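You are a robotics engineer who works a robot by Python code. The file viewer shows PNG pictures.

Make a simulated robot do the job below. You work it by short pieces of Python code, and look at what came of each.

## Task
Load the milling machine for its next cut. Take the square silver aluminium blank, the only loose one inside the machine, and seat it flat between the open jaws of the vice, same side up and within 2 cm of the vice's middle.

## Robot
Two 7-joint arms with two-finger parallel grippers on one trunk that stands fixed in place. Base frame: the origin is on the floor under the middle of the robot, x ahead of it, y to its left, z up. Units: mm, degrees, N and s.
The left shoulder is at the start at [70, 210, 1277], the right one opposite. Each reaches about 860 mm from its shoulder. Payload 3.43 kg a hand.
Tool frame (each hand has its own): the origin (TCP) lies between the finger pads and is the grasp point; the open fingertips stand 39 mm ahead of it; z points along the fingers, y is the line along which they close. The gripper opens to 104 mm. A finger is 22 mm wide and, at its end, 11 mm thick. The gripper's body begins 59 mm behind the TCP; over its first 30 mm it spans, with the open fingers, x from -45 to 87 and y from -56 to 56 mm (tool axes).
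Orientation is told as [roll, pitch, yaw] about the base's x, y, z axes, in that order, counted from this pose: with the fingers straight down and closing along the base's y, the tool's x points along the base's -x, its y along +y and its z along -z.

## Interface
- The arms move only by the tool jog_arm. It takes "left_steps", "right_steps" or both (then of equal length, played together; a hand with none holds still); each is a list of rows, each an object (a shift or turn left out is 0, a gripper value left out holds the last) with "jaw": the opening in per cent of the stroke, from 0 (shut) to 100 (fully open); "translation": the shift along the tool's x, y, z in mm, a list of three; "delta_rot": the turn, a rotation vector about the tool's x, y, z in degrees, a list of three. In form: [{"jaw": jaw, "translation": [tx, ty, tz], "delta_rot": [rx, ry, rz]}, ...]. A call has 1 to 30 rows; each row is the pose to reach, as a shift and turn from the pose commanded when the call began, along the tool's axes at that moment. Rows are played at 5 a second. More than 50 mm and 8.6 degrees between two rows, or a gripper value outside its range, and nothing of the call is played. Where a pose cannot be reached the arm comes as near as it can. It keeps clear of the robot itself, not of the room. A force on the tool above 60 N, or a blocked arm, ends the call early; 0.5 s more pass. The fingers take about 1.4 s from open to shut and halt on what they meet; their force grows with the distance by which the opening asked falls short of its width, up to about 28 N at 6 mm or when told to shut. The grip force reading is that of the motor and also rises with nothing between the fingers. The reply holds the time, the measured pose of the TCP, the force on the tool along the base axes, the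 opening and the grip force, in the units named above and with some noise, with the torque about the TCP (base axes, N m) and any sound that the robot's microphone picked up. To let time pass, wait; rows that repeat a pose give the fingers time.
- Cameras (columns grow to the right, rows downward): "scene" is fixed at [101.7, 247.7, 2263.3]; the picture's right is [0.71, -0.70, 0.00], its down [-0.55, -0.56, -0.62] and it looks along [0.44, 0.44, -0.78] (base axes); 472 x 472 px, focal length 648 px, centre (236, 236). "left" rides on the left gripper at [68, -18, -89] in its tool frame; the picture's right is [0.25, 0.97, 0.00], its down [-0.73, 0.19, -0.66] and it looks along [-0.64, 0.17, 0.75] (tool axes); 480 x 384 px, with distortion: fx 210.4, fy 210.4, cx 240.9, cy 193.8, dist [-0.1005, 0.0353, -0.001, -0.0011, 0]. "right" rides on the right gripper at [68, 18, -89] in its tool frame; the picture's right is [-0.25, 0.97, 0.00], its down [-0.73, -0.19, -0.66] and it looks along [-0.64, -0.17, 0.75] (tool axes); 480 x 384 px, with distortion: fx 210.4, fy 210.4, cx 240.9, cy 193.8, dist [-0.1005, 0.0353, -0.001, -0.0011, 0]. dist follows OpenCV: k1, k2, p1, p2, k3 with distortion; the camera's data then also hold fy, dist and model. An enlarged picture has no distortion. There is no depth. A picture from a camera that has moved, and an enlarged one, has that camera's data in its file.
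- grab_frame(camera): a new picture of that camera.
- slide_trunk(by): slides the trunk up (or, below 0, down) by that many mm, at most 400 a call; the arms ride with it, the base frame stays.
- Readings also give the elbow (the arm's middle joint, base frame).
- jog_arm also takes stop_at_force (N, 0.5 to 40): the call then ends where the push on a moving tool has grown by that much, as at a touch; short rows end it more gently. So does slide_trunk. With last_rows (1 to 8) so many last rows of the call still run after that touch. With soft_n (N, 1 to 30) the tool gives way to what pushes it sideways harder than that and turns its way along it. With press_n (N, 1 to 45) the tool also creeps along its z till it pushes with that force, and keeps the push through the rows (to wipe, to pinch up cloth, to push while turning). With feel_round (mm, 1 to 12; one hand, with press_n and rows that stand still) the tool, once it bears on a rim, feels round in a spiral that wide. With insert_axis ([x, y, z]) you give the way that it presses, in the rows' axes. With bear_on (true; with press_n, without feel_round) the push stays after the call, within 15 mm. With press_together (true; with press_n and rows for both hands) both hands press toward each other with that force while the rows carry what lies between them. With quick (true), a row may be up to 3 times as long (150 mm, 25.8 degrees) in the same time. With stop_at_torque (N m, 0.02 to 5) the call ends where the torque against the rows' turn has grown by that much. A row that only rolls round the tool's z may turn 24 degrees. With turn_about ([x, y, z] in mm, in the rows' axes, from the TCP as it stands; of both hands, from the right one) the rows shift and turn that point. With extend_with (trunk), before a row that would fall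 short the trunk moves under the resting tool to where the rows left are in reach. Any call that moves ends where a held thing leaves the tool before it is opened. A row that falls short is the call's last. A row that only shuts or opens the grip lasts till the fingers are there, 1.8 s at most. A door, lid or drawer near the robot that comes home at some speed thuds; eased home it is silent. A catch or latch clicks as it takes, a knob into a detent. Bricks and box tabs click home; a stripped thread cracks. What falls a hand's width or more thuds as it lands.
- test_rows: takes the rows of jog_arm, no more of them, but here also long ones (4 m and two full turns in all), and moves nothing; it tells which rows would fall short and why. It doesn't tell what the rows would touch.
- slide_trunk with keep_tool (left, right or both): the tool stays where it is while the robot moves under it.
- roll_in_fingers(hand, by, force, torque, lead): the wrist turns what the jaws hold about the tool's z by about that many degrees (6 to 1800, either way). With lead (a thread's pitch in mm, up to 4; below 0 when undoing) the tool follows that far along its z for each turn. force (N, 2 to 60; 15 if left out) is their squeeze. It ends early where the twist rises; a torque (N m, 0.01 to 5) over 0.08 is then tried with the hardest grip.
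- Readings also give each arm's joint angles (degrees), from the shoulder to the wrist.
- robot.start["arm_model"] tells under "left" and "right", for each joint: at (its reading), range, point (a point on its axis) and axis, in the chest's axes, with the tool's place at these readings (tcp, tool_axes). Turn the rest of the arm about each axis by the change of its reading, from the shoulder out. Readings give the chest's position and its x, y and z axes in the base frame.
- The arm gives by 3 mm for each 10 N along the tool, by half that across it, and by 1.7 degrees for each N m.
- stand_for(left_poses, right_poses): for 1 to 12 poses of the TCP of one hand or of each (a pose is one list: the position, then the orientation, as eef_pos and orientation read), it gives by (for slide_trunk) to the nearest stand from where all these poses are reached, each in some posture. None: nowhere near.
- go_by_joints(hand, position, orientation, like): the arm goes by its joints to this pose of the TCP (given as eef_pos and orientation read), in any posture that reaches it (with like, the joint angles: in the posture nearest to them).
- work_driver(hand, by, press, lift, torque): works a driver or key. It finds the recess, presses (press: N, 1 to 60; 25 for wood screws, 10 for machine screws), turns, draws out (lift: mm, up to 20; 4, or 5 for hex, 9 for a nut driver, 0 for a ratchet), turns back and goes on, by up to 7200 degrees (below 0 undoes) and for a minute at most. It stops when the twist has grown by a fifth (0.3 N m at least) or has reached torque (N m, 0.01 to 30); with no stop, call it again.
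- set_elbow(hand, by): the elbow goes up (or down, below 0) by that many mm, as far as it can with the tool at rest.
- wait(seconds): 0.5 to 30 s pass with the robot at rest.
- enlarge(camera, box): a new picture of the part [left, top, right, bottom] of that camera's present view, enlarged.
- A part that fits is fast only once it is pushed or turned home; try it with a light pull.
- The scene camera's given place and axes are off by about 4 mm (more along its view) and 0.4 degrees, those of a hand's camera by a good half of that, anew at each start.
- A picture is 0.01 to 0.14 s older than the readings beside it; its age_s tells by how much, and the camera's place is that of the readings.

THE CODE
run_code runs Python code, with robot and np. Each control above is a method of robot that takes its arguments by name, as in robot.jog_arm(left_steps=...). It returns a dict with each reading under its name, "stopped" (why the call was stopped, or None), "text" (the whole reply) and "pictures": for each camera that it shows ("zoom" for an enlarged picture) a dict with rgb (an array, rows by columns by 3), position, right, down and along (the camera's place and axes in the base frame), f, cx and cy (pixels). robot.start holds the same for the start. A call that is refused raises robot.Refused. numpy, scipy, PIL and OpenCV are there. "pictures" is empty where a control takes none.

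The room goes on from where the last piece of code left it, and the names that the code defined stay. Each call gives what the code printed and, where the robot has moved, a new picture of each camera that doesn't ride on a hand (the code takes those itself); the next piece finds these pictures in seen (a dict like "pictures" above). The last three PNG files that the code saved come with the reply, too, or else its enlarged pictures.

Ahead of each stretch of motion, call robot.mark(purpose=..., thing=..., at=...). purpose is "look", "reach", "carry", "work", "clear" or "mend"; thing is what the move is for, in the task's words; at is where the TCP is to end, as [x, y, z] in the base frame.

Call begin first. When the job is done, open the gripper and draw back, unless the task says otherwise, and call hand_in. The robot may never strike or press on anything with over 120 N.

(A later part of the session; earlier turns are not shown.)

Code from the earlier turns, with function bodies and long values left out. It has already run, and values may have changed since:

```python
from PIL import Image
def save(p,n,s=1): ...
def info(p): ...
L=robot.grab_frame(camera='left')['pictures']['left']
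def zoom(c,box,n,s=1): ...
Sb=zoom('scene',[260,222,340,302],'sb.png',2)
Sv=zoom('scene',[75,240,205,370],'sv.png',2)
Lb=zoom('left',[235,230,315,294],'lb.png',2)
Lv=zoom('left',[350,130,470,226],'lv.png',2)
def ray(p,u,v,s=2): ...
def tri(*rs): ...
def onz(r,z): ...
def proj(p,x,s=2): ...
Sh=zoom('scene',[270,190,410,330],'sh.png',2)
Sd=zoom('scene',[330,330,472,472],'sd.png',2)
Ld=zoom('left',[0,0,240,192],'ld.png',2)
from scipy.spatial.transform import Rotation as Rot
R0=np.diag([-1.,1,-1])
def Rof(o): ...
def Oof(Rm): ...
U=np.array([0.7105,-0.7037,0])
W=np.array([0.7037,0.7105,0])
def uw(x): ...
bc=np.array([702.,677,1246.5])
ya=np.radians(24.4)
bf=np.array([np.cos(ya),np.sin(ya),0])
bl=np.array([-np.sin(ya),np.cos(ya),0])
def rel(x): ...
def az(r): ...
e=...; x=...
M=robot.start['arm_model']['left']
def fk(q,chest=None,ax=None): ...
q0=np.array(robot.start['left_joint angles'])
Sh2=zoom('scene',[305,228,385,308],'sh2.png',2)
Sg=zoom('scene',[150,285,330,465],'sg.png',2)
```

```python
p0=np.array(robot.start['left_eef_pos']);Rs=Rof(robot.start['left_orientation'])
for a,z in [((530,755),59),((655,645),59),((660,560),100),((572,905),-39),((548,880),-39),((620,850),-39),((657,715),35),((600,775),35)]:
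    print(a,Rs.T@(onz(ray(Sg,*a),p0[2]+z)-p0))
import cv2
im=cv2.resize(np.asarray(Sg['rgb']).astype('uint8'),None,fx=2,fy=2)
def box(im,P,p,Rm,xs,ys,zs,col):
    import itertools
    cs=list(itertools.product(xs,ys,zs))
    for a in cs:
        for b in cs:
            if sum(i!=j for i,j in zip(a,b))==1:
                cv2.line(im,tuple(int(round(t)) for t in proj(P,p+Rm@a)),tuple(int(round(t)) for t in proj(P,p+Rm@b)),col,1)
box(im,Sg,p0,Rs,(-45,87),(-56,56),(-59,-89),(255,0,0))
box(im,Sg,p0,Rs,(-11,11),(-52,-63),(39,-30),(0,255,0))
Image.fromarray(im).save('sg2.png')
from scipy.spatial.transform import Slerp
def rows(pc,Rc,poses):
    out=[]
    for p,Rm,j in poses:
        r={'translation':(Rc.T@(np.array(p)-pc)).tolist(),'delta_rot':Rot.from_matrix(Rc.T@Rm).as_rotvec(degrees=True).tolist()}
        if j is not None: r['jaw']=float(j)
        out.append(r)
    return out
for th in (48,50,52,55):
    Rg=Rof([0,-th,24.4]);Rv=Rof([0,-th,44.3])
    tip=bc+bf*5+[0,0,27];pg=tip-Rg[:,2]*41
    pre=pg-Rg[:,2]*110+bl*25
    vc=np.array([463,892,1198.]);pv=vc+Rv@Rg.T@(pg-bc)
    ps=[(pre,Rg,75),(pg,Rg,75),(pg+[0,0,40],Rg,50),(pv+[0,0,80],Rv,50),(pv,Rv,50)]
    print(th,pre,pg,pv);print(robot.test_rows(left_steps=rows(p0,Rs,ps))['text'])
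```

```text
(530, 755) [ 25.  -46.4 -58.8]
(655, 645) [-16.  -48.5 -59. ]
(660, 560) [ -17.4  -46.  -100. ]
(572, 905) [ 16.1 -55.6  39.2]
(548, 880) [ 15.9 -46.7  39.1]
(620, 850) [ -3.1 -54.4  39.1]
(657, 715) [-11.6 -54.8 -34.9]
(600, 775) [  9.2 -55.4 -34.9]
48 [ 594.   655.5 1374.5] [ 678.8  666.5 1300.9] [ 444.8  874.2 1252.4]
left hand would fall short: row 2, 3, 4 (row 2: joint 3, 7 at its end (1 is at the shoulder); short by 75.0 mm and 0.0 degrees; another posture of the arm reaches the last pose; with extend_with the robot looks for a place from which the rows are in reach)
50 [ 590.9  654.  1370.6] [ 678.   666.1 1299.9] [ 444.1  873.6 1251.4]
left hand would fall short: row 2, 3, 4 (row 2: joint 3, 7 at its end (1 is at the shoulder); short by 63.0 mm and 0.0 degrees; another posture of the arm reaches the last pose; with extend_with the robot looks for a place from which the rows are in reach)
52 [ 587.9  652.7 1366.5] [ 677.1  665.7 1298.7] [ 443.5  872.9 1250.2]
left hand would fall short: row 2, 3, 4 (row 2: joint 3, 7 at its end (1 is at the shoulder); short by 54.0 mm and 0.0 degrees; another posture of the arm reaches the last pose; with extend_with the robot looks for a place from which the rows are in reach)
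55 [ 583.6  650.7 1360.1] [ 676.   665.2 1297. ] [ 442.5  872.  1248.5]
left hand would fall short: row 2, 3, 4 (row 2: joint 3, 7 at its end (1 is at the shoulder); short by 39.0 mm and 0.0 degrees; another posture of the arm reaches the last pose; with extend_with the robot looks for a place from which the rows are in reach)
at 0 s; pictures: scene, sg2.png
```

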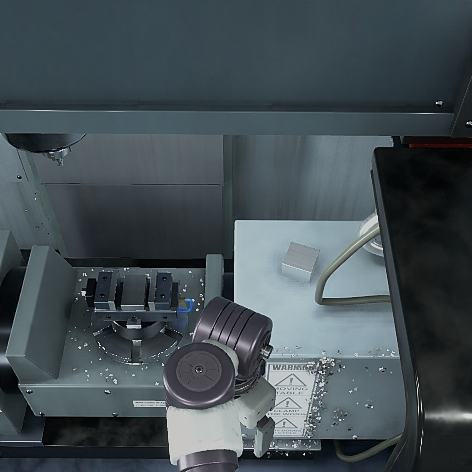

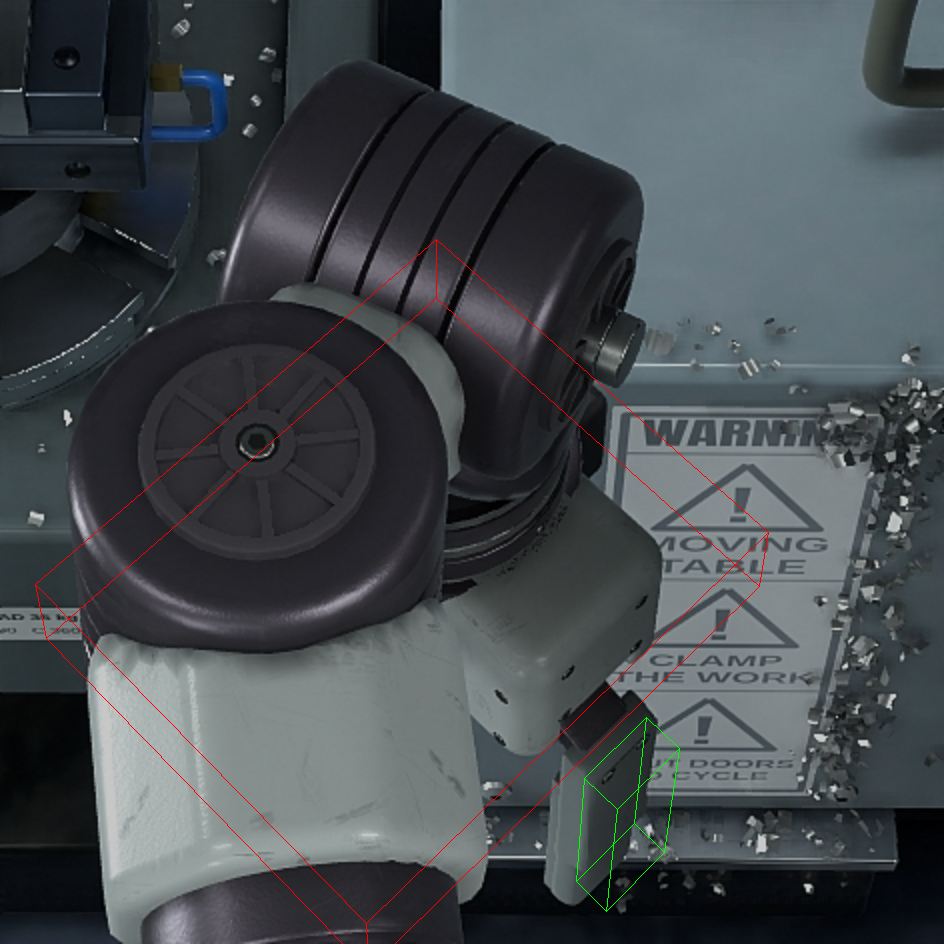

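```python
from scipy.optimize import least_squares
rng_=np.array(M['range'])
Aax=[np.array(a)/np.linalg.norm(a) for a in M['axis']];Pp=[np.array(p) for p in M['point']]
CH=np.array(robot.start['chest position']);AX=np.array(robot.start['chest axes']).T
def rod(a,t):
    K=np.array([[0,-a[2],a[1]],[a[2],0,-a[0]],[-a[1],a[0],0]]);return np.eye(3)+np.sin(t)*K+(1-np.cos(t))*K@K
def fk2(q,dz=0):
    Rm=np.eye(3);t=np.zeros(3);pts=[]
    for i in range(7):
        pts.append(Rm@Pp[i]+t);Ri=rod(Aax[i],np.radians(q[i]-M['at'][i]));t=t+Rm@(Pp[i]-Ri@Pp[i]);Rm=Rm@Ri
    c=CH+[0,0,dz]
    return c+AX@(Rm@M['tcp']+t),AX@Rm@np.array(M['tool_axes']).T,c+np.array(pts)@AX.T
def ik(p,Rm,qi,dz=0,wreg=0.02,qref=None):
    qref=qi if qref is None else qref
    def f(q):
        a,b,_=fk2(q,dz);return np.r_[a-p,Rot.from_matrix(b@Rm.T).as_rotvec(degrees=True)*4,wreg*(q-qref)]
    s=least_squares(f,np.clip(qi,rng_[:,0]+.1,rng_[:,1]-.1),bounds=(rng_[:,0],rng_[:,1]),max_nfev=80)
    return s.x,np.linalg.norm(s.fun[:6])
FL=np.diag([-1.,-1,1])
rs=np.random.RandomState(0)
th=50
for flip in (0,1):
  for dz in (0,100):
    Rg=Rof([0,-th,24.4]);Rv=Rof([0,-th,44.3])
    if flip: Rg=Rg@FL;Rv=Rv@FL
    tip=bc+bf*5+[0,0,27];pg=tip-Rg[:,2]*41;pv=vc+Rv@Rg.T@(pg-bc)
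    print('flip',flip,'dz',dz)
    for k in range(8):
        qi=q0 if k==0 else rs.uniform(rng_[:,0],rng_[:,1])
        q,e=ik(pg,Rg,qi,dz,0.01)
        q2,e2=ik(pv,Rv,q,dz,0.01)
        print(q,round(e,1),uw(fk2(q,dz)[2][3]),'|',q2,round(e2,1))
```

```text
flip 0 dz 0
[136.6  31.1 147.   55.   18.4  20.6 172. ] 31.0 [ -80.6  494.3 1474.6] | [146.4  53.5 133.2  45.1  15.9  26.5 170.5] 0.0
[ 83.3  37.1  16.4  42.3 -13.1 -78.5  -5.6] 0.0 [ -55.8  551.7 1273.9] | [ 68.9  58.5  35.2  45.3 -15.  -77.2 -10.4] 0.0
[105.3  46.2 -31.8  13.1 -52.2 -46.3  42.5] 0.0 [ -99.7  542.  1370.4] | [101.7  73.  -33.6  20.8 -55.4 -42.9  44. ] 0.0
[ -66.   -23.  -147.   144.   -11.5   75.4  172. ] 798.3 [-205.5 -124.7 1170.3] | [ -66.    43.8 -147.   144.   -84.    65.3  161.9] 723.3
[136.6  31.1 147.   55.   18.4  20.6 172. ] 31.0 [ -80.6  494.3 1474.6] | [146.4  53.5 133.2  45.1  15.9  26.5 170.5] 0.0
[ 135.    42.3 -147.    84.3  -64.3  -33.3 -172. ] 201.9 [-107.9  507.9 1453. ] | [ 140.3   68.  -147.    86.8  -84.   -53.2 -172. ] 226.5
[ 84.5  33.4  18.2  42.7  10.3 -78.8 -28.3] 0.0 [ -33.9  548.4 1278. ] | [ 73.   54.7  35.   45.9  10.3 -77.7 -35.4] 0.0
[ 83.6  34.6  17.9  43.3   1.8 -79.3 -20.1] 0.0 [ -41.2  549.7 1273.9] | [ 71.   55.8  35.5  46.5   1.5 -78.1 -26.7] 0.0
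flip 0 dz 100
[128.7  32.9 147.   60.2  21.9   8.6 172. ] 30.9 [ -72.5  514.9 1538.4] | [135.3  57.4 136.8  49.3  19.4  14.1 172. ] 0.0
[ 124.5   42.9 -147.    82.7  -60.   -37.  -172. ] 188.3 [ -91.5  528.6 1510.1] | [ 126.4   68.1 -147.    84.4  -75.7  -53.9 -172. ] 215.2
[ 74.   47.8  -0.9  39.3 -49.8 -56.4  40.3] 0.0 [-114.8  552.1 1340.7] | [ 50.1  72.4  11.9  35.7 -51.9 -41.5  45.9] 0.0
[ 71.8  45.7   6.3  41.4 -46.4 -60.9  33.9] 0.1 [-106.8  551.  1329.5] | [ 47.6  69.3  23.1  37.5 -49.6 -48.3  38.2] 0.0
[128.7  32.9 147.   60.2  21.9   8.6 172. ] 30.9 [ -72.5  514.9 1538.4] | [135.3  57.4 136.8  49.3  19.4  14.1 172. ] 0.0
[ 90.6  54.8 -51.2  33.7 -57.  -27.1  70.2] 0.0 [-134.6  551.9 1398.8] | [ 79.1  80.4 -52.1  35.4 -52.3 -15.8  73. ] 0.0
[  94.8   23.9   64.3   34.5   56.1  -39.3 -101.6] 0.0 [   3.5  537.1 1416.9] | [  89.6   48.    68.9   36.    51.7  -42.6 -104.1] 0.0
[ 115.1   27.8  123.6   43.5   42.3    5.7 -152.7] 0.0 [ -31.5  529.2 1490.4] | [ 119.1   52.4  114.7   41.9   42.2    2.2 -157.2] 0.0
flip 1 dz 0
[118.8  35.6 122.5  17.4  51.2  23.4  40.3] 0.0 [ -82.5  534.  1395. ] | [129.4  53.1 104.4  29.1  49.7  13.3  31.7] 0.0
[116.   25.8 147.    2.  -84.  105.8 -87. ] 203.5 [ -10.4  523.8 1391.6] | [152.2  56.8 147.   46.4  -2.4  27.6 -27.7] 0.0
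[103.4  29.6  35.5  18.6  50.8 -52.8 103.9] 0.0 [ -29.4  534.8 1371. ] | [ 98.6  51.6  39.6  27.5  51.2 -55.3  95. ] 0.0
[118.3  36.2 122.5  15.6  51.7  23.9  41.3] 0.0 [ -85.5  535.3 1391.7] | [129.1  53.2 103.7  28.6  50.2  12.9  32.5] 0.0
[-48.4 145.2 -21.9  42.6  11.   31.8  -7.7] 0.0 [ -83.3  511.7 1445.9] | [-31.8 125.8 -43.2  45.8  11.   27.1 -14.4] 0.0
[-57.1 136.6  41.8  26.  -46.5  23.9 -68.9] 0.0 [ -89.   530.1 1406.3] | [-39.4 111.3  35.7  28.  -50.7  12.5 -84.1] 0.0
[-47.1 141.3  -4.2  42.8  -8.8  31.9 -26.8] 0.0 [ -98.   513.6 1442.9] | [-26.1 121.3 -26.1  45.8 -10.7  27.1 -35.9] 0.0
[ 108.9   36.    -9.3  144.    17.6  115.  -172. ] 705.9 [ -54.7  529.8 1399.7] | [ 116.    59.1  -18.9  144.    21.6  115.  -172. ] 711.3
flip 1 dz 100
[110.7  26.4 111.   39.6  49.3  -1.8  39.3] 0.0 [ -22.1  532.1 1475. ] | [112.7  51.4 105.1  38.3  48.2  -5.4  34.7] 0.0
[109.8  26.2 108.4  38.8  50.4  -3.5  41.6] 0.0 [ -20.6  532.6 1471.9] | [111.4  51.2 103.1  37.7  49.2  -7.2  37.1] 0.0
[ -66.   113.4   52.6  108.    84.  -115.   172. ] 255.2 [-210.1  532.8 1427. ] | [ -66.    90.9   55.   102.6   84.  -115.   172. ] 236.8
[101.7  24.8  83.4  33.9  56.7 -22.5  62.6] 0.0 [  -7.8  536.2 1443.5] | [ 99.5  49.5  83.   34.2  53.7 -26.6  59.2] 0.0
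[ 69.9  29.7  29.4  51.9   8.7 -75.1 149.6] 0.0 [ -24.6  537.6 1299. ] | [ 57.9  49.1  51.6  50.7   6.9 -71.7 142.7] 0.0
[ 71.1  28.8  30.   51.3  14.9 -74.5 143.1] 0.0 [ -18.2  537.2 1303.7] | [ 59.9  48.4  51.7  50.2  12.6 -71.2 136.4] 0.0
[112.8  27.  117.1  41.4  46.2   2.   33.6] 0.0 [ -26.2  530.7 1482.4] | [115.7  51.8 109.8  40.   45.6  -1.6  29.1] 0.0
[ 103.9   41.7  -81.4    2.   -54.8   -1.6 -111.3] 9.9 [ -53.7  543.9 1450.2] | [ 103.6   67.   -78.8    2.   -51.9   -1.6 -119.7] 10.3
at 0 s; pictures: none, as the robot has not moved
```

```python
def Rh(th,yaw): return Rof([0,-th,yaw])@FL
def ease(s): return s*s*(3-2*s)
def way_in(pre,th,yaw,n,jaw):
    ps=[]
    for i in range(1,n+1):
        s=i/n;e=0.5*s+0.5*ease(s)
        ax=np.array([np.sin(np.radians(yaw)),-np.cos(np.radians(yaw)),0])
        Rm=rod(ax,np.radians(th*e))@Rof([0,0,(yaw-180)*e])
        ps.append((p0+(pre-p0)*e,Rm,100+(jaw-100)*min(1,s*1.3)))
    return ps
for th in (46,48,50,52,55):
  for yaw in (24.4,19):
    Rg=Rh(th,yaw);Rv=Rh(th,44.3)
    tip=bc+bf*5+[0,0,27];pg=tip-Rg[:,2]*41
    pre=pg-Rg[:,2]*80+bl*25
    pv=vc+Rv@Rg.T@(pg-bc)
    ps=way_in(pre,th,yaw,6,75)
    assert np.allclose(ps[-1][1],Rg)
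    ps+=[(pg,Rg,75),(pg+[0,0,40],Rg,50),(pv+[0,0,80],Rv,50),(pv,Rv,50)]
    print(th,yaw,pre,pg,pv);print(robot.test_rows(left_steps=rows(p0,Rs,ps))['text'])
```

```text
46 24.4 [ 617.   665.9 1357.6] [ 679.7  666.9 1302. ] [ 445.5  874.9 1253.5]
left hand would fall short: row 8 (row 8: joint 3 at its end (1 is at the shoulder); short by 28.0 mm and 0.0 degrees; another posture of the arm reaches the last pose; with extend_with the robot looks for a place from which the rows are in reach)
46 19 [ 613.9  673.5 1357.6] [ 678.7  669.5 1302. ] [ 445.1  875.2 1253.5]
left hand would fall short: row 7, 8, 9 (row 7: joint 3 at its end (1 is at the shoulder); short by 20.0 mm and 0.0 degrees; another posture of the arm reaches the last pose; with extend_with the robot looks for a place from which the rows are in reach)
48 24.4 [ 614.3  664.7 1354.5] [ 678.8  666.5 1300.9] [ 444.8  874.2 1252.4]
every row is in reach
48 19 [ 611.2  672.6 1354.5] [ 677.7  669.1 1300.9] [ 444.4  874.5 1252.4]
left hand would fall short: row 8 (row 8: joint 3 at its end (1 is at the shoulder); short by 38.0 mm and 0.0 degrees; another posture of the arm reaches the last pose; with extend_with the robot looks for a place from which the rows are in reach)
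50 24.4 [ 611.8  663.5 1351.3] [ 678.   666.1 1299.9] [ 444.1  873.6 1251.4]
every row is in reach
50 19 [ 608.6  671.7 1351.3] [ 676.9  668.8 1299.9] [ 443.8  873.9 1251.4]
left hand would fall short: row 8 (row 8: joint 3 at its end (1 is at the shoulder); short by 11.0 mm and 0.0 degrees; another posture of the arm reaches the last pose; with extend_with the robot looks for a place from which the rows are in reach)
52 24.4 [ 609.4  662.4 1348. ] [ 677.1  665.7 1298.7] [ 443.5  872.9 1250.2]
every row is in reach
52 19 [ 606.1  670.8 1348. ] [ 676.   668.5 1298.7] [ 443.1  873.2 1250.2]
every row is in reach
55 24.4 [ 606.   660.9 1342.9] [ 676.   665.2 1297. ] [ 442.5  872.  1248.5]
every row is in reach
55 19 [ 602.5  669.6 1342.9] [ 674.8  668.1 1297. ] [ 442.2  872.4 1248.5]
every row is in reach
at 0 s; pictures: scene
```

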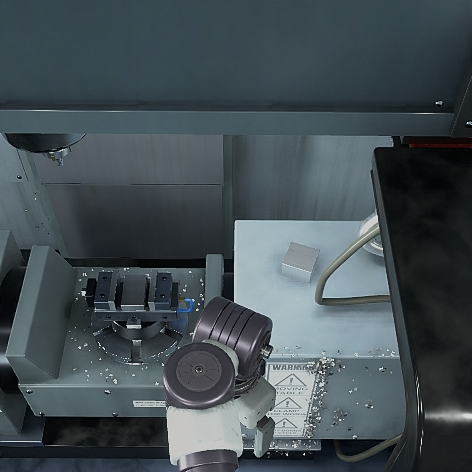

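```python
import itertools
TH=54;YG=22
Rg=Rh(TH,YG);tip=bc+bf*5+[0,0,27];pg=tip-Rg[:,2]*41
pre=pg-Rg[:,2]*95+bl*28+[0,0,10]
ps=way_in(pre,TH,YG,27,76)
hand=np.array(list(itertools.product((-45,87),(-56,56),(-59,-110)))+list(itertools.product((-11,11),(-65,65),(39,-40))),float)
q=q0.copy();Rp=Rs
for p,Rm,j in ps:
    q,e=ik(p,Rm,q,0,0.05);P=fk2(q)[2]
    H=np.array([rel(p+Rm@h) for h in hand])
    near=H[H[:,0]>-150]
    print(q,round(e,1),uw(P[3]),uw(P[4]),'minz',H[:,2].min().round(),'lat',near[:,1].min().round() if len(near) else None,np.degrees(Rot.from_matrix(Rp.T@Rm).magnitude()).round(1));Rp=Rm
print(pre,robot.test_rows(left_steps=rows(p0,Rs,ps+[(pg,Rg,76)]))['text'])
```

```text
[168.9  11.2 127.5  77.2  36.1  85.4 159.5] 0.0 [-103.6  323.  1611.1] [-134.4  545.2 1630.5] minz 140.0 lat None 3.5
[168.3  11.6 126.9  76.6  37.9  83.8 156.9] 0.0 [-103.5  326.7 1609.7] [-136.4  548.6 1629.1] minz 138.0 lat None 4.1
[167.7  12.  126.3  75.9  39.9  82.  153.8] 0.0 [-103.   330.9 1608.1] [-138.4  552.4 1627.4] minz 134.0 lat None 4.6
[166.9  12.4 125.4  75.2  42.1  79.9 150.3] 0.0 [-102.   335.7 1606.1] [-140.5  556.7 1625.5] minz 131.0 lat None 5.2
[166.   12.8 124.4  74.4  44.4  77.6 146.3] 0.0 [-100.6  340.9 1603.9] [-142.6  561.3 1623.4] minz 127.0 lat None 5.7
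[164.9  13.2 123.3  73.5  46.8  74.9 141.8] 0.0 [ -98.7  346.6 1601.3] [-144.6  566.2 1621.1] minz 122.0 lat None 6.1
[163.7  13.6 122.   72.6  49.2  71.9 137. ] 0.0 [ -96.3  352.8 1598.4] [-146.5  571.3 1618.5] minz 117.0 lat None 6.5
[162.4  14.  120.5  71.6  51.5  68.7 131.7] 0.0 [ -93.5  359.2 1595.2] [-148.1  576.7 1615.7] minz 112.0 lat None 6.8
[160.9  14.3 119.   70.7  53.7  65.1 126. ] 0.0 [ -90.2  366.  1591.6] [-149.4  582.2 1612.7] minz 107.0 lat None 7.1
[159.4  14.7 117.4  69.7  55.7  61.4 120. ] 0.0 [ -86.6  372.9 1587.7] [-150.4  587.8 1609.5] minz 102.0 lat None 7.3
[157.7  15.  115.8  68.8  57.5  57.4 113.7] 0.0 [ -82.8  380.1 1583.3] [-151.1  593.5 1605.9] minz 97.0 lat None 7.5
[156.1  15.4 114.2  67.9  59.1  53.3 107.1] 0.0 [ -79.   387.4 1578.7] [-151.4  599.3 1602. ] minz 92.0 lat None 7.6
[154.3  15.7 112.6  67.   60.4  49.1 100.4] 0.0 [ -75.1  394.7 1573.7] [-151.4  605.2 1597.7] minz 87.0 lat None 7.7
[152.6  16.1 111.1  66.1  61.4  44.9  93.6] 0.0 [ -71.4  402.  1568.3] [-151.2  611.2 1593.1] minz 82.0 lat None 7.7
[150.9  16.6 109.7  65.3  62.3  40.6  86.7] 0.0 [ -67.9  409.4 1562.7] [-150.6  617.2 1588.1] minz 78.0 lat None 7.7
[149.1  17.  108.5  64.4  62.9  36.4  79.9] 0.0 [ -64.6  416.6 1556.8] [-149.8  623.4 1582.8] minz 75.0 lat -31.0 7.6
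[147.4  17.5 107.4  63.6  63.3  32.3  73.2] 0.0 [ -61.6  423.8 1550.6] [-148.9  629.6 1577.3] minz 73.0 lat -34.0 7.5
[145.7  18.  106.4  62.7  63.6  28.3  66.7] 0.0 [ -58.9  430.8 1544.3] [-147.7  635.9 1571.5] minz 71.0 lat -37.0 7.3
[144.1  18.5 105.5  61.8  63.7  24.5  60.5] 0.0 [ -56.5  437.6 1537.8] [-146.5  642.1 1565.5] minz 71.0 lat -39.0 7.1
[142.5  19.1 104.7  60.9  63.7  20.8  54.6] 0.0 [ -54.4  444.2 1531.3] [-145.1  648.3 1559.5] minz 71.0 lat -40.0 6.8
[140.9  19.6 104.   59.9  63.5  17.4  49.1] 0.0 [ -52.6  450.4 1524.7] [-143.7  654.3 1553.5] minz 72.0 lat -40.0 6.5
[139.4  20.2 103.4  59.   63.3  14.1  44. ] 0.0 [ -51.1  456.3 1518.3] [-142.2  660.1 1547.6] minz 74.0 lat -40.0 6.1
[138.   20.7 102.9  58.   63.   11.2  39.3] 0.0 [ -49.8  461.8 1512. ] [-140.6  665.6 1541.9] minz 76.0 lat -39.0 5.7
[136.7  21.2 102.5  57.   62.7   8.5  35.1] 0.0 [ -48.8  466.8 1506. ] [-139.2  670.8 1536.5] minz 78.0 lat -38.0 5.2
[135.5  21.7 102.1  56.1  62.3   6.1  31.4] 0.0 [ -48.1  471.3 1500.5] [-137.7  675.5 1531.5] minz 81.0 lat -37.0 4.6
[134.4  22.1 101.8  55.3  61.9   4.   28.3] 0.0 [ -47.5  475.2 1495.5] [-136.4  679.6 1527. ] minz 83.0 lat -35.0 4.1
[133.5  22.4 101.6  54.5  61.5   2.2  25.6] 0.0 [ -47.1  478.5 1491.1] [-135.2  683.2 1523.1] minz 85.0 lat -34.0 3.4
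[ 593.   663.3 1363.4] every row is in reach
at 0 s; pictures: scene
```

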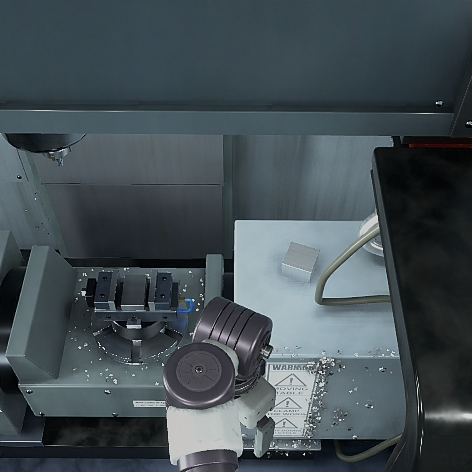

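```python
robot.mark(purpose='reach',thing='aluminium blank',at=pg.tolist())
r=robot.jog_arm(left_steps=rows(p0,Rs,ps));print(r['text'])
pc,Rc=ps[-1][0].copy(),ps[-1][1].copy()
L1=robot.grab_frame(camera='left')['pictures']['left'];info(L1);save(L1,'l1.png',2)
```

```text
time_s: 6.7
left_eef_pos: [591.4, 661.8, 1366.4]
left_orientation: [-0.2, 54.1, -157.9]
left_force: [0.0, 0.7, 0.6]
left_moment: [0.02, -0.02, 0.02]
left_width: 80.6
left_grip_force: 0.0
left_joint angles: [134.4, 21.2, 100.6, 57.0, 62.0, 1.8, 24.6]
left_elbow: [305.9, 366.6, 1498.0]
right_eef_pos: [310.4, 12.3, 1553.6]
right_orientation: [0.0, 0.2, 0.1]
right_force: [-0.9, -0.6, -0.3]
right_moment: [0.02, 0.0, 0.03]
right_width: 104.2
right_grip_force: 0.0
right_joint angles: [165.5, 4.4, -121.9, 65.1, 36.4, 115.2, -89.3]
right_elbow: [173.4, -212.5, 1617.6]
left joints allow a turn about the tool's z of: [360.0, -190.0]
trunk travel left (down, up): [-772.0, 168.0]
chest position: [3.4, 2.6, 1276.1]
chest axes: [[1.0, 0.0, -0.0031], [0.0, 1.0, -0.0018], [0.0031, 0.0018, 1.0]]
{'position': [555.6, 666.2, 1471.9], 'right': [0.5047, -0.8389, 0.2034], 'down': [-0.8163, -0.5404, -0.2036], 'along': [0.2808, -0.0632, -0.9577], 'f': 210.4, 'cx': 240.9, 'cy': 193.8, 'fy': 210.4, 'dist': [-0.1005, 0.0353, -0.001, -0.0011, 0.0], 'model': 'radial', 'age_s': 0.039}
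at 7 s; pictures: scene, l1.png
```

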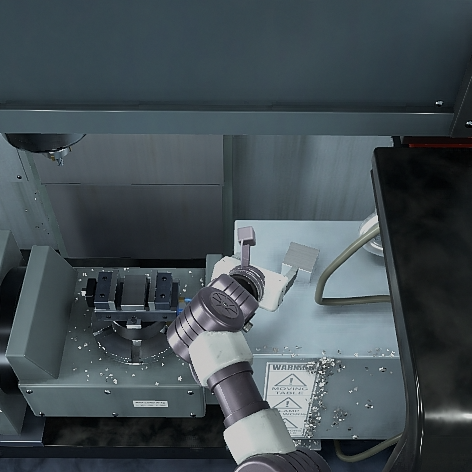

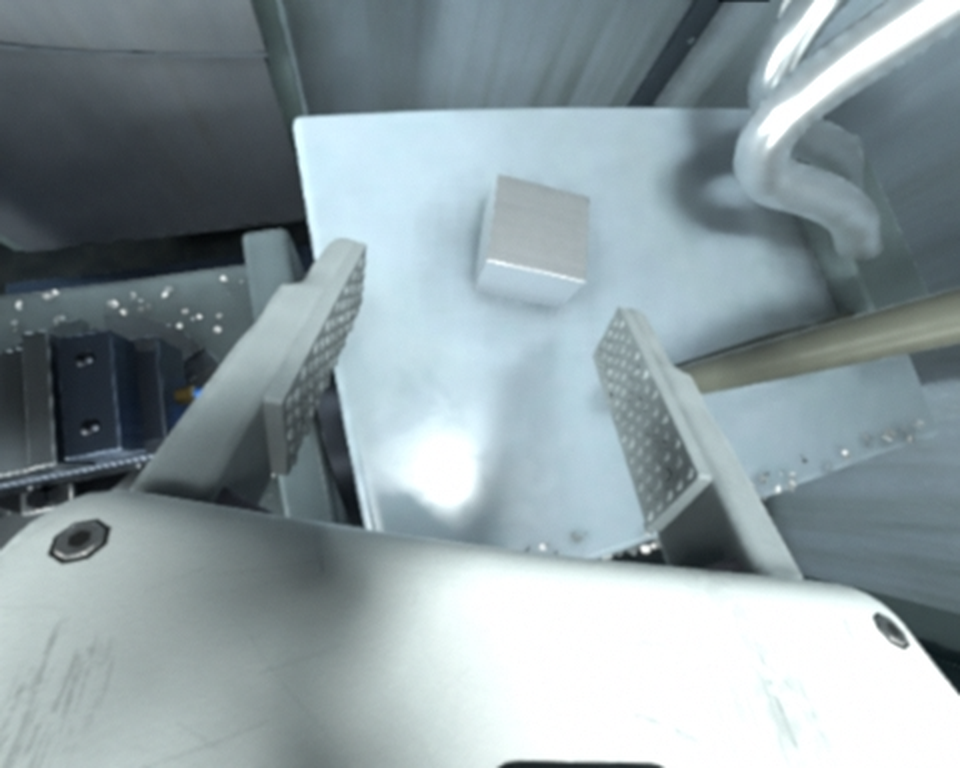

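```python
r1=r
L1b=zoom('left',[215,78,320,162],'l1b.png',2)
L1f=zoom('left',[120,100,370,300],'l1f.png',2)
L1h=zoom('left',[290,100,480,252],'l1h.png',2)
```

```text
(384, 480, 3)
{'position': [555.6, 666.2, 1471.9], 'right': [0.5047, -0.8389, 0.2034], 'down': [-0.8163, -0.5404, -0.2036], 'along': [0.2808, -0.0632, -0.9577], 'f': 911.9, 'cx': 118.6, 'cy': 522.3, 'age_s': 0.039}
(384, 480, 3)
{'position': [555.6, 666.2, 1471.9], 'right': [0.5047, -0.8389, 0.2034], 'down': [-0.8163, -0.5404, -0.2036], 'along': [0.2808, -0.0632, -0.9577], 'f': 382.2, 'cx': 231.0, 'cy': 179.1, 'age_s': 0.039}
(384, 480, 3)
{'position': [555.6, 666.2, 1471.9], 'right': [0.5047, -0.8389, 0.2034], 'down': [-0.8163, -0.5404, -0.2036], 'along': [0.2808, -0.0632, -0.9577], 'f': 483.0, 'cx': -113.6, 'cy': 234.7, 'age_s': 0.039}
at 7 s; pictures: l1b.png, l1f.png, l1h.png
```

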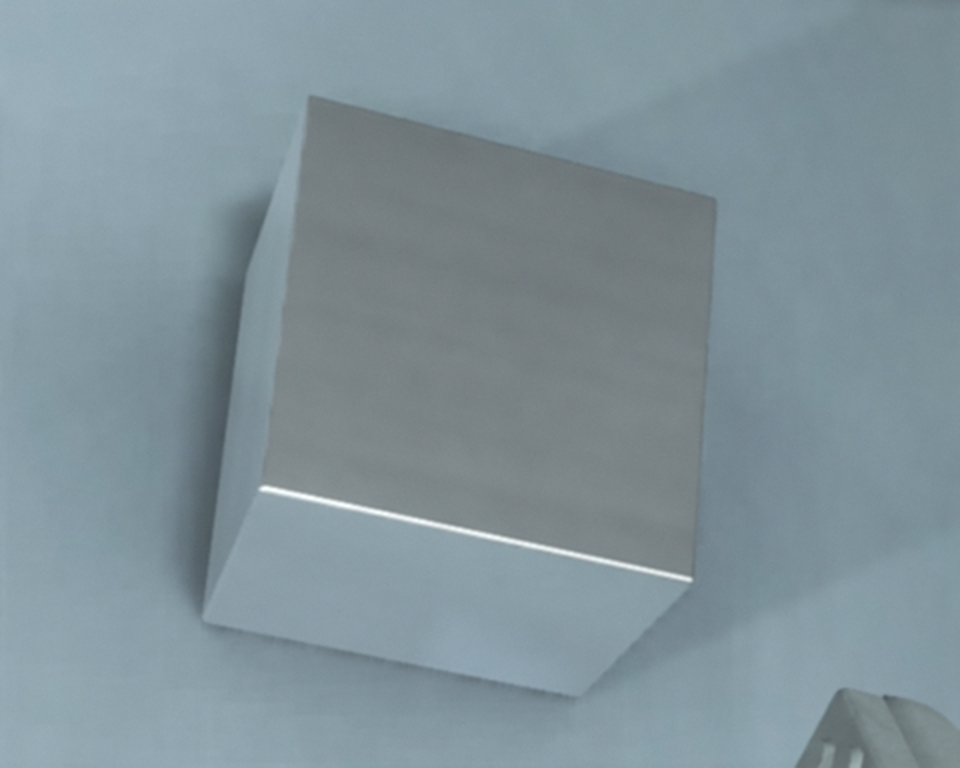

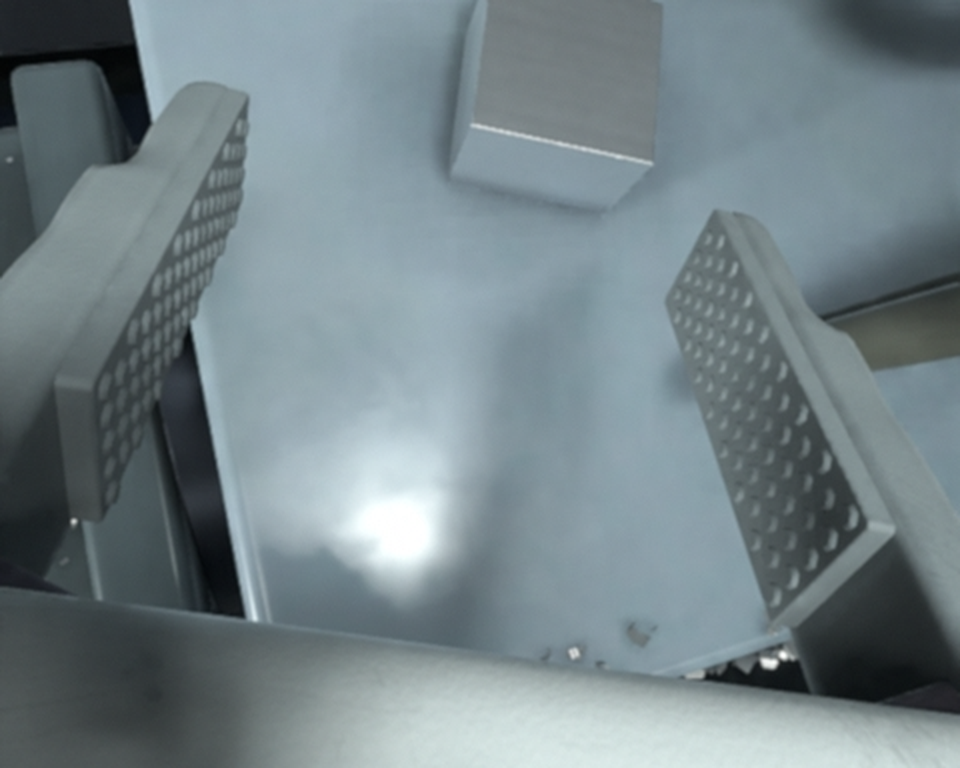

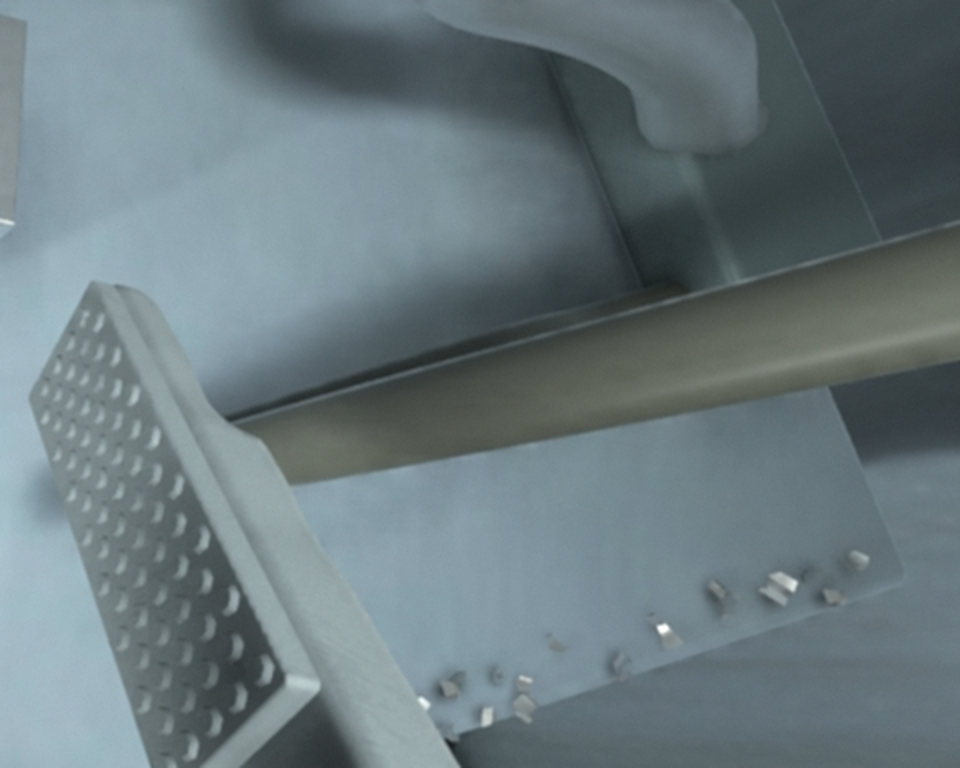

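```python
L1v=zoom('left',[0,155,120,251],'l1v.png',2)
S1=zoom('scene',[200,200,350,350],'s1.png',2)
```

```text
(384, 480, 3)
{'position': [555.6, 666.2, 1471.9], 'right': [0.5047, -0.8389, 0.2034], 'down': [-0.8163, -0.5404, -0.2036], 'along': [0.2808, -0.0632, -0.9577], 'f': 754.8, 'cx': 926.6, 'cy': 155.2, 'age_s': 0.039}
(472, 472, 3)
{'position': [101.7, 247.7, 2263.3], 'right': [0.7105, -0.7037, 0.0], 'down': [-0.5511, -0.5564, -0.6219], 'along': [0.4376, 0.4419, -0.7831], 'f': 2040.3, 'cx': 113.3, 'cy': 113.3, 'age_s': 0.052}
at 7 s; pictures: l1v.png, s1.png
```

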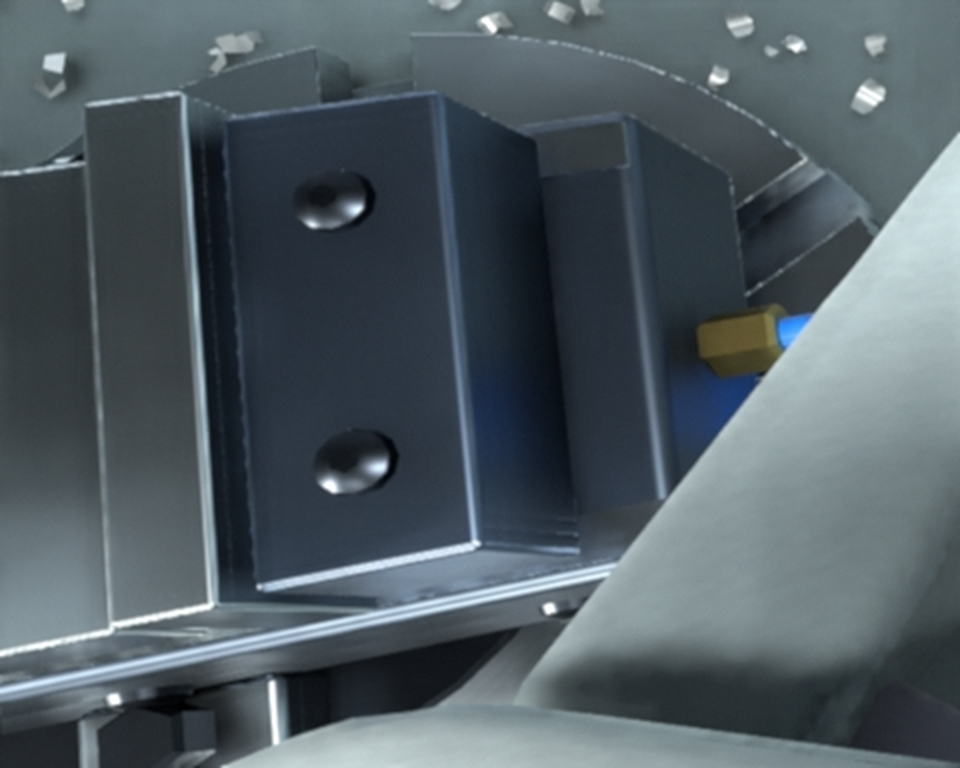

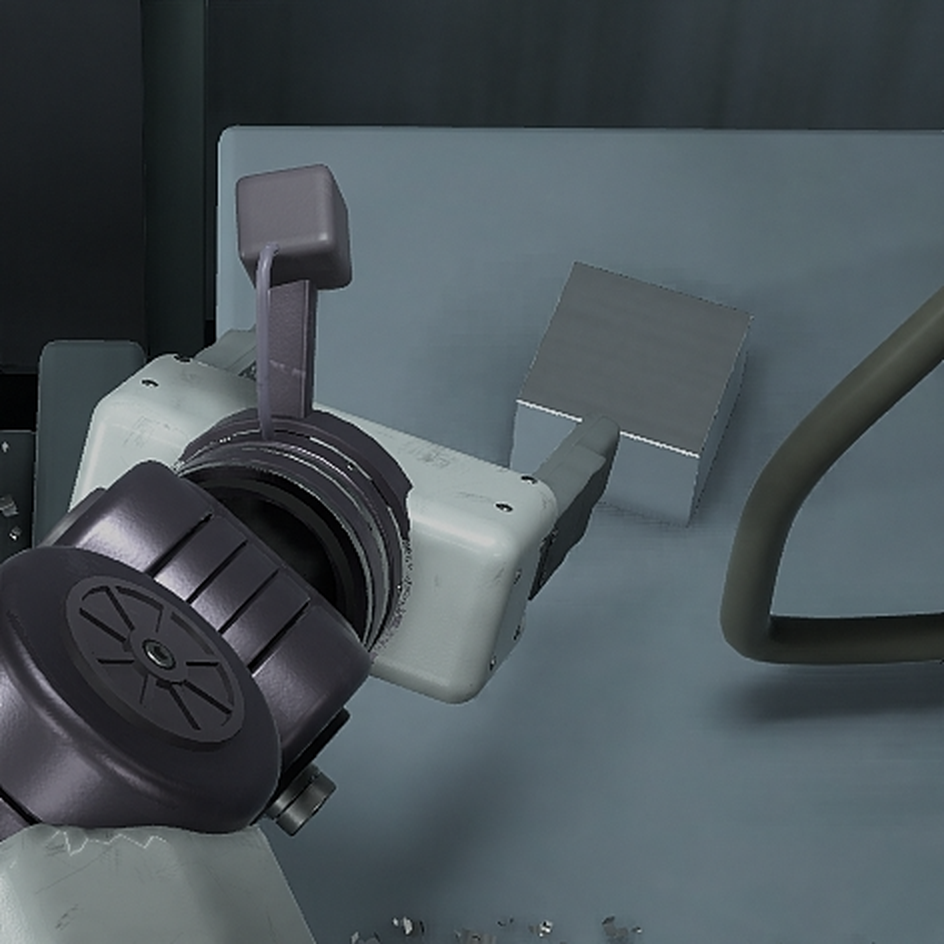

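```python
def corr(p,d):
    A=np.array([p['right'],p['down'],p['along']],float).T
    A2=A@Rot.from_rotvec(np.radians(d[3:6])).as_matrix()
    o={k:p[k] for k in('f','cx','cy')};o['position']=np.array(p['position'])+A@d[:3]
    o['right'],o['down'],o['along']=A2.T
    if 'rgb' in p:o['rgb']=p['rgb']
    return o
def Rz(a): return rod(np.array([0,0,1.]),np.radians(a))
def bpt(b,n):
    return b[:3]+Rz(b[3])@np.array([{'f':-1,'b':1}[n[1]]*b[4]/2,{'l':1,'r':-1}[n[2]]*b[4]/2,b[5] if n[0]=='t' else 0])
def vpt(v,n):
    if n[0]=='s': l=[{'f':-1,'b':1}[n[1]]*v[4]/2,{'l':1,'r':-1}[n[2]]*v[5]/2,0]
    else: l=[{'f':-1,'b':1}[n[2]]*v[6]/2,{'L':1,'R':-1}[n[0]]*(v[7]/2+(v[8] if n[1]=='o' else 0)),v[9]]
    return v[:3]+Rz(v[3])@np.array(l)
obs=[]
def add(P,view,kind,d):
    for n,a in d.items(): obs.append((P,view,kind,n,np.array(a,float)))
add(Sb,-1,'b',dict(tfl=(263,493),tfr=(603,597),bfl=(248,628),bfr=(581,730),tbl=(371,232),tbr=(703,331)))
add(Lb,0,'b',dict(tfl=(611,427),tfr=(320,452),bfl=(583,260),bfr=(306,284)))
add(L1b,1,'b',dict(tfl=(261,488),tfr=(692,579),bfl=(204,620),bfr=(580,696),tbl=(309,96),tbr=(717,199)))
add(Sv,-1,'v',dict(sfl=(333,475),sfr=(499,475),sbl=(364,253),sbr=(523,254),Lif=(285,450),Lof=(241,450),Lib=(318,215),Lob=(274,215),Rif=(532,452),Rof=(578,452),Rib=(555,217),Rob=(598,217)))
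add(Lv,0,'v',dict(sfl=(538,371),sfr=(351,436),sbl=(538,548),sbr=(367,602),Lif=(627,381),Lof=(683,363),Lib=(620,575),Lob=(668,561),Rif=(337,483),Rof=(288,499),Rib=(355,657),Rob=(312,670)))
add(L1v,1,'v',dict(Rif=(112,628),Rof=(214,606),Rib=(85,104),Rob=(183,93)))
pads={'Ltt':(249,95),'Lrt':(94,385),'Lrb':(102,520),'Rtt':(717,211),'Rtb':(666,298),'Rrt':(869,525),'Rrb':(772,622)}
p1=np.array(r1['left_eef_pos']);R1=Rof(r1['left_orientation'])
add(L1f,1,'f',pads)
def fpt(f,n): # f: ztip,zrear,halfw tip,halfw rear,half opening
    return p1+R1@np.array([(f[2] if n[1]=='t' else f[3])*(1 if n[2]=='t' else -1),f[4]*(1 if n[0]=='R' else -1),f[0] if n[1]=='t' else f[1]])
NV=4
def unpack(x): return x[:6],x[6:12],x[12:18],x[18:28],x[28:33],x[33:].reshape(NV,6)
def res(x):
    ds,dh,b,v,f,dv=unpack(x);o=[]
    for P,view,kind,n,a in obs:
        C=corr(P,ds) if view<0 else corr(P,dh+(dv[view] if kind!='f' else 0))
        X={'b':lambda:bpt(b,n),'v':lambda:vpt(v,n),'f':lambda:fpt(f,n)}[kind]()
        o+=list((proj(C,X)-a)/(1.5 if kind!='f' else 2.5))
    o+=list(ds/[4,4,7,.4,.4,.4])+list(dh/[2.2,2.2,3.5,.25,.25,.25])+list((dv/[.5,.5,.5,.1,.1,.1]).ravel())+[(f[4]-40.3)/0.7]
    return np.array(o)
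x0=np.r_[np.zeros(12),702,677,1246.5,24.4,56,35,463,892,1198,44,70,45,73,67,12,15,40,-15,9,11,40.3,np.zeros(NV*6)]
def solve(x0):
    s=least_squares(res,x0);sd=np.sqrt(np.diag(np.linalg.inv(s.jac.T@s.jac)))
    with np.printoptions(precision=2):
        for a,b_ in zip(unpack(s.x),unpack(sd)):print(a,'+-',b_ if b_.ndim==1 else '')
    print('rms',np.sqrt(np.mean(s.fun**2)));return s.x
xs=solve(x0);ds,dh,b,v,f,dv=unpack(xs)
bc=b[:3].copy();bf=Rz(b[3])[:,0];bl=Rz(b[3])[:,1]
Cs=corr(Sh2,ds);Ch=corr(L1h,dh+dv[1])
print('elbow',rel(tri(ray(corr(Sh,ds),328,750),ray(corr(Lb,dh+dv[0]),110,335))[0]))
cl=np.array([(160,860),(161,800),(175,720),(195,640),(235,560),(300,480),(400,385),(500,297),(650,170)],float)
tt=np.linspace(0,len(cl)-1,200);cl2=np.c_[np.interp(tt,range(len(cl)),cl[:,0]),np.interp(tt,range(len(cl)),cl[:,1])]
o,d1=ray(Ch,290,445);_,d2=ray(Ch,955,293);nrm=np.cross(d1,d2);nrm/=np.linalg.norm(nrm)
HOSE=[]
for a in cl:
    oo,d=ray(Cs,*a);X=oo+d*((o-oo)@nrm)/(d@nrm);print(a,rel(X),proj(Ch,X));HOSE.append(X)
```

```text
[ 0.07  2.09  4.32 -0.05  0.42 -0.25] +- [3.01 3.08 3.47 0.14 0.14 0.12]
[-2.36  0.29  1.31  0.3  -0.06 -0.1 ] +- [0.23 1.19 2.03 0.11 0.09 0.11]
[ 711.54  675.06 1235.67   24.48   56.37   37.28] +- [1.93 0.82 2.45 0.18 0.27 0.25]
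[ 462.5   879.66 1203.14   45.02   71.19   43.25   75.41   64.44   11.47
   14.76] +- [1.37 1.49 2.45 0.14 0.49 0.31 0.35 0.32 0.13 0.24]
[ 32.92 -35.13  10.12  10.37  40.6 ] +- [1.74 1.79 0.32 0.24 0.56]
[[ 0.07 -0.   -0.13  0.05  0.03 -0.02]
 [ 0.08 -0.06  0.09  0.02 -0.02  0.02]
 [ 0.    0.    0.    0.    0.    0.  ]
 [ 0.    0.    0.    0.    0.    0.  ]] +- 
rms 0.45329923114738796
elbow [-89.7 -59.5  46.2]
[160. 860.] [-87.8 -59.   44.5] [142.3 478.6]
[161. 800.] [-89.7 -57.7  62.9] [187.3 468.3]
[175. 720.] [-91.4 -57.6  86.8] [268.3 449.8]
[195. 640.] [-92.8 -58.4 109.9] [374.5 425.5]
[235. 560.] [-93.2 -61.8 132.2] [528.1 390.4]
[300. 480.] [-92.3 -68.3 153.9] [753.7 338.8]
[400. 385.] [-90.2 -78.8 178.7] [1153.8  247.4]
[500. 297.] [-87.9 -89.  200.9] [1723.   117.3]
[650. 170.] [ -84.6 -103.8  231.6] [3306.8 -244.8]
at 7 s; pictures: none, as the robot has not moved
```

```python
def und(P,u,v,s=2):
    K=np.array([[P['f'],0,P['cx']],[0,P['fy'],P['cy']],[0,0,1]])
    x=cv2.undistortPoints(np.array([[[u/s,v/s]]],float),K,np.array(P['dist'],float),P=K)[0,0];return x*s
def intool(P,a,p,Rm,y):
    o,d=ray(P,*a);o=Rm.T@(o-p);d=Rm.T@d;return o+d*(y-o[1])/d[1]
for dd in (np.zeros(6),dh):
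    print('open',intool(corr(Ld,dd),(676,473),p0,Rs,-52),intool(corr(Ld,dd),(468,752),p0,Rs,-52))
    for a,y in [((333,230),-52),((226,376),-52),((649,308),52),((620,352),52),((735,472),52),((686,520),52)]:
        print(a,intool(corr(L,dd),und(L,*a),p0,Rs,y))
    for n,a in pads.items(): print(n,intool(corr(L1f,dd),a,p1,R1,40.3*(1 if n[0]=='R' else -1)))
Image.fromarray(np.asarray(L['rgb']).astype('uint8')).crop((290,140,430,290)).resize((980,1050),Image.BICUBIC).save('c.png')
```

```text
open [  9.3 -52.   42.3] [  9.5 -52.  -30.6]
(333, 230) [  8.6 -52.   44.1]
(226, 376) [  9.2 -52.  -30.2]
(649, 308) [15.3 52.  29.3]
(620, 352) [-4.6 52.  31.2]
(735, 472) [ 13.9  52.  -35.8]
(686, 520) [ -4.9  52.  -36.1]
Ltt [  6.1 -40.3  43.1]
Lrt [  6.7 -40.3 -31.3]
Lrb [-15.4 -40.3 -31.9]
Rtt [14.  40.3 25.7]
Rtb [-5.7 40.3 26.8]
Rrt [ 13.9  40.3 -38.4]
Rrb [ -6.1  40.3 -38.5]
open [ 12.3 -52.   34.2] [ 11.8 -52.  -33.3]
(333, 230) [ 11.7 -52.   35.8]
(226, 376) [ 11.6 -52.  -33. ]
(649, 308) [12.5 52.  34.5]
(620, 352) [-8.1 52.  36.6]
(735, 472) [ 10.9  52.  -32.9]
(686, 520) [ -8.5  52.  -33.2]
Ltt [ 11.3 -40.3  30.5]
Lrt [ 11.  -40.3 -35.6]
Lrb [ -9.1 -40.3 -36. ]
Rtt [10.8 40.3 31.4]
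Rtb [-9.6 40.3 32.7]
Rrt [ 10.6  40.3 -35.4]
Rrb [-10.1  40.3 -35.3]
at 7 s; pictures: c.png
```

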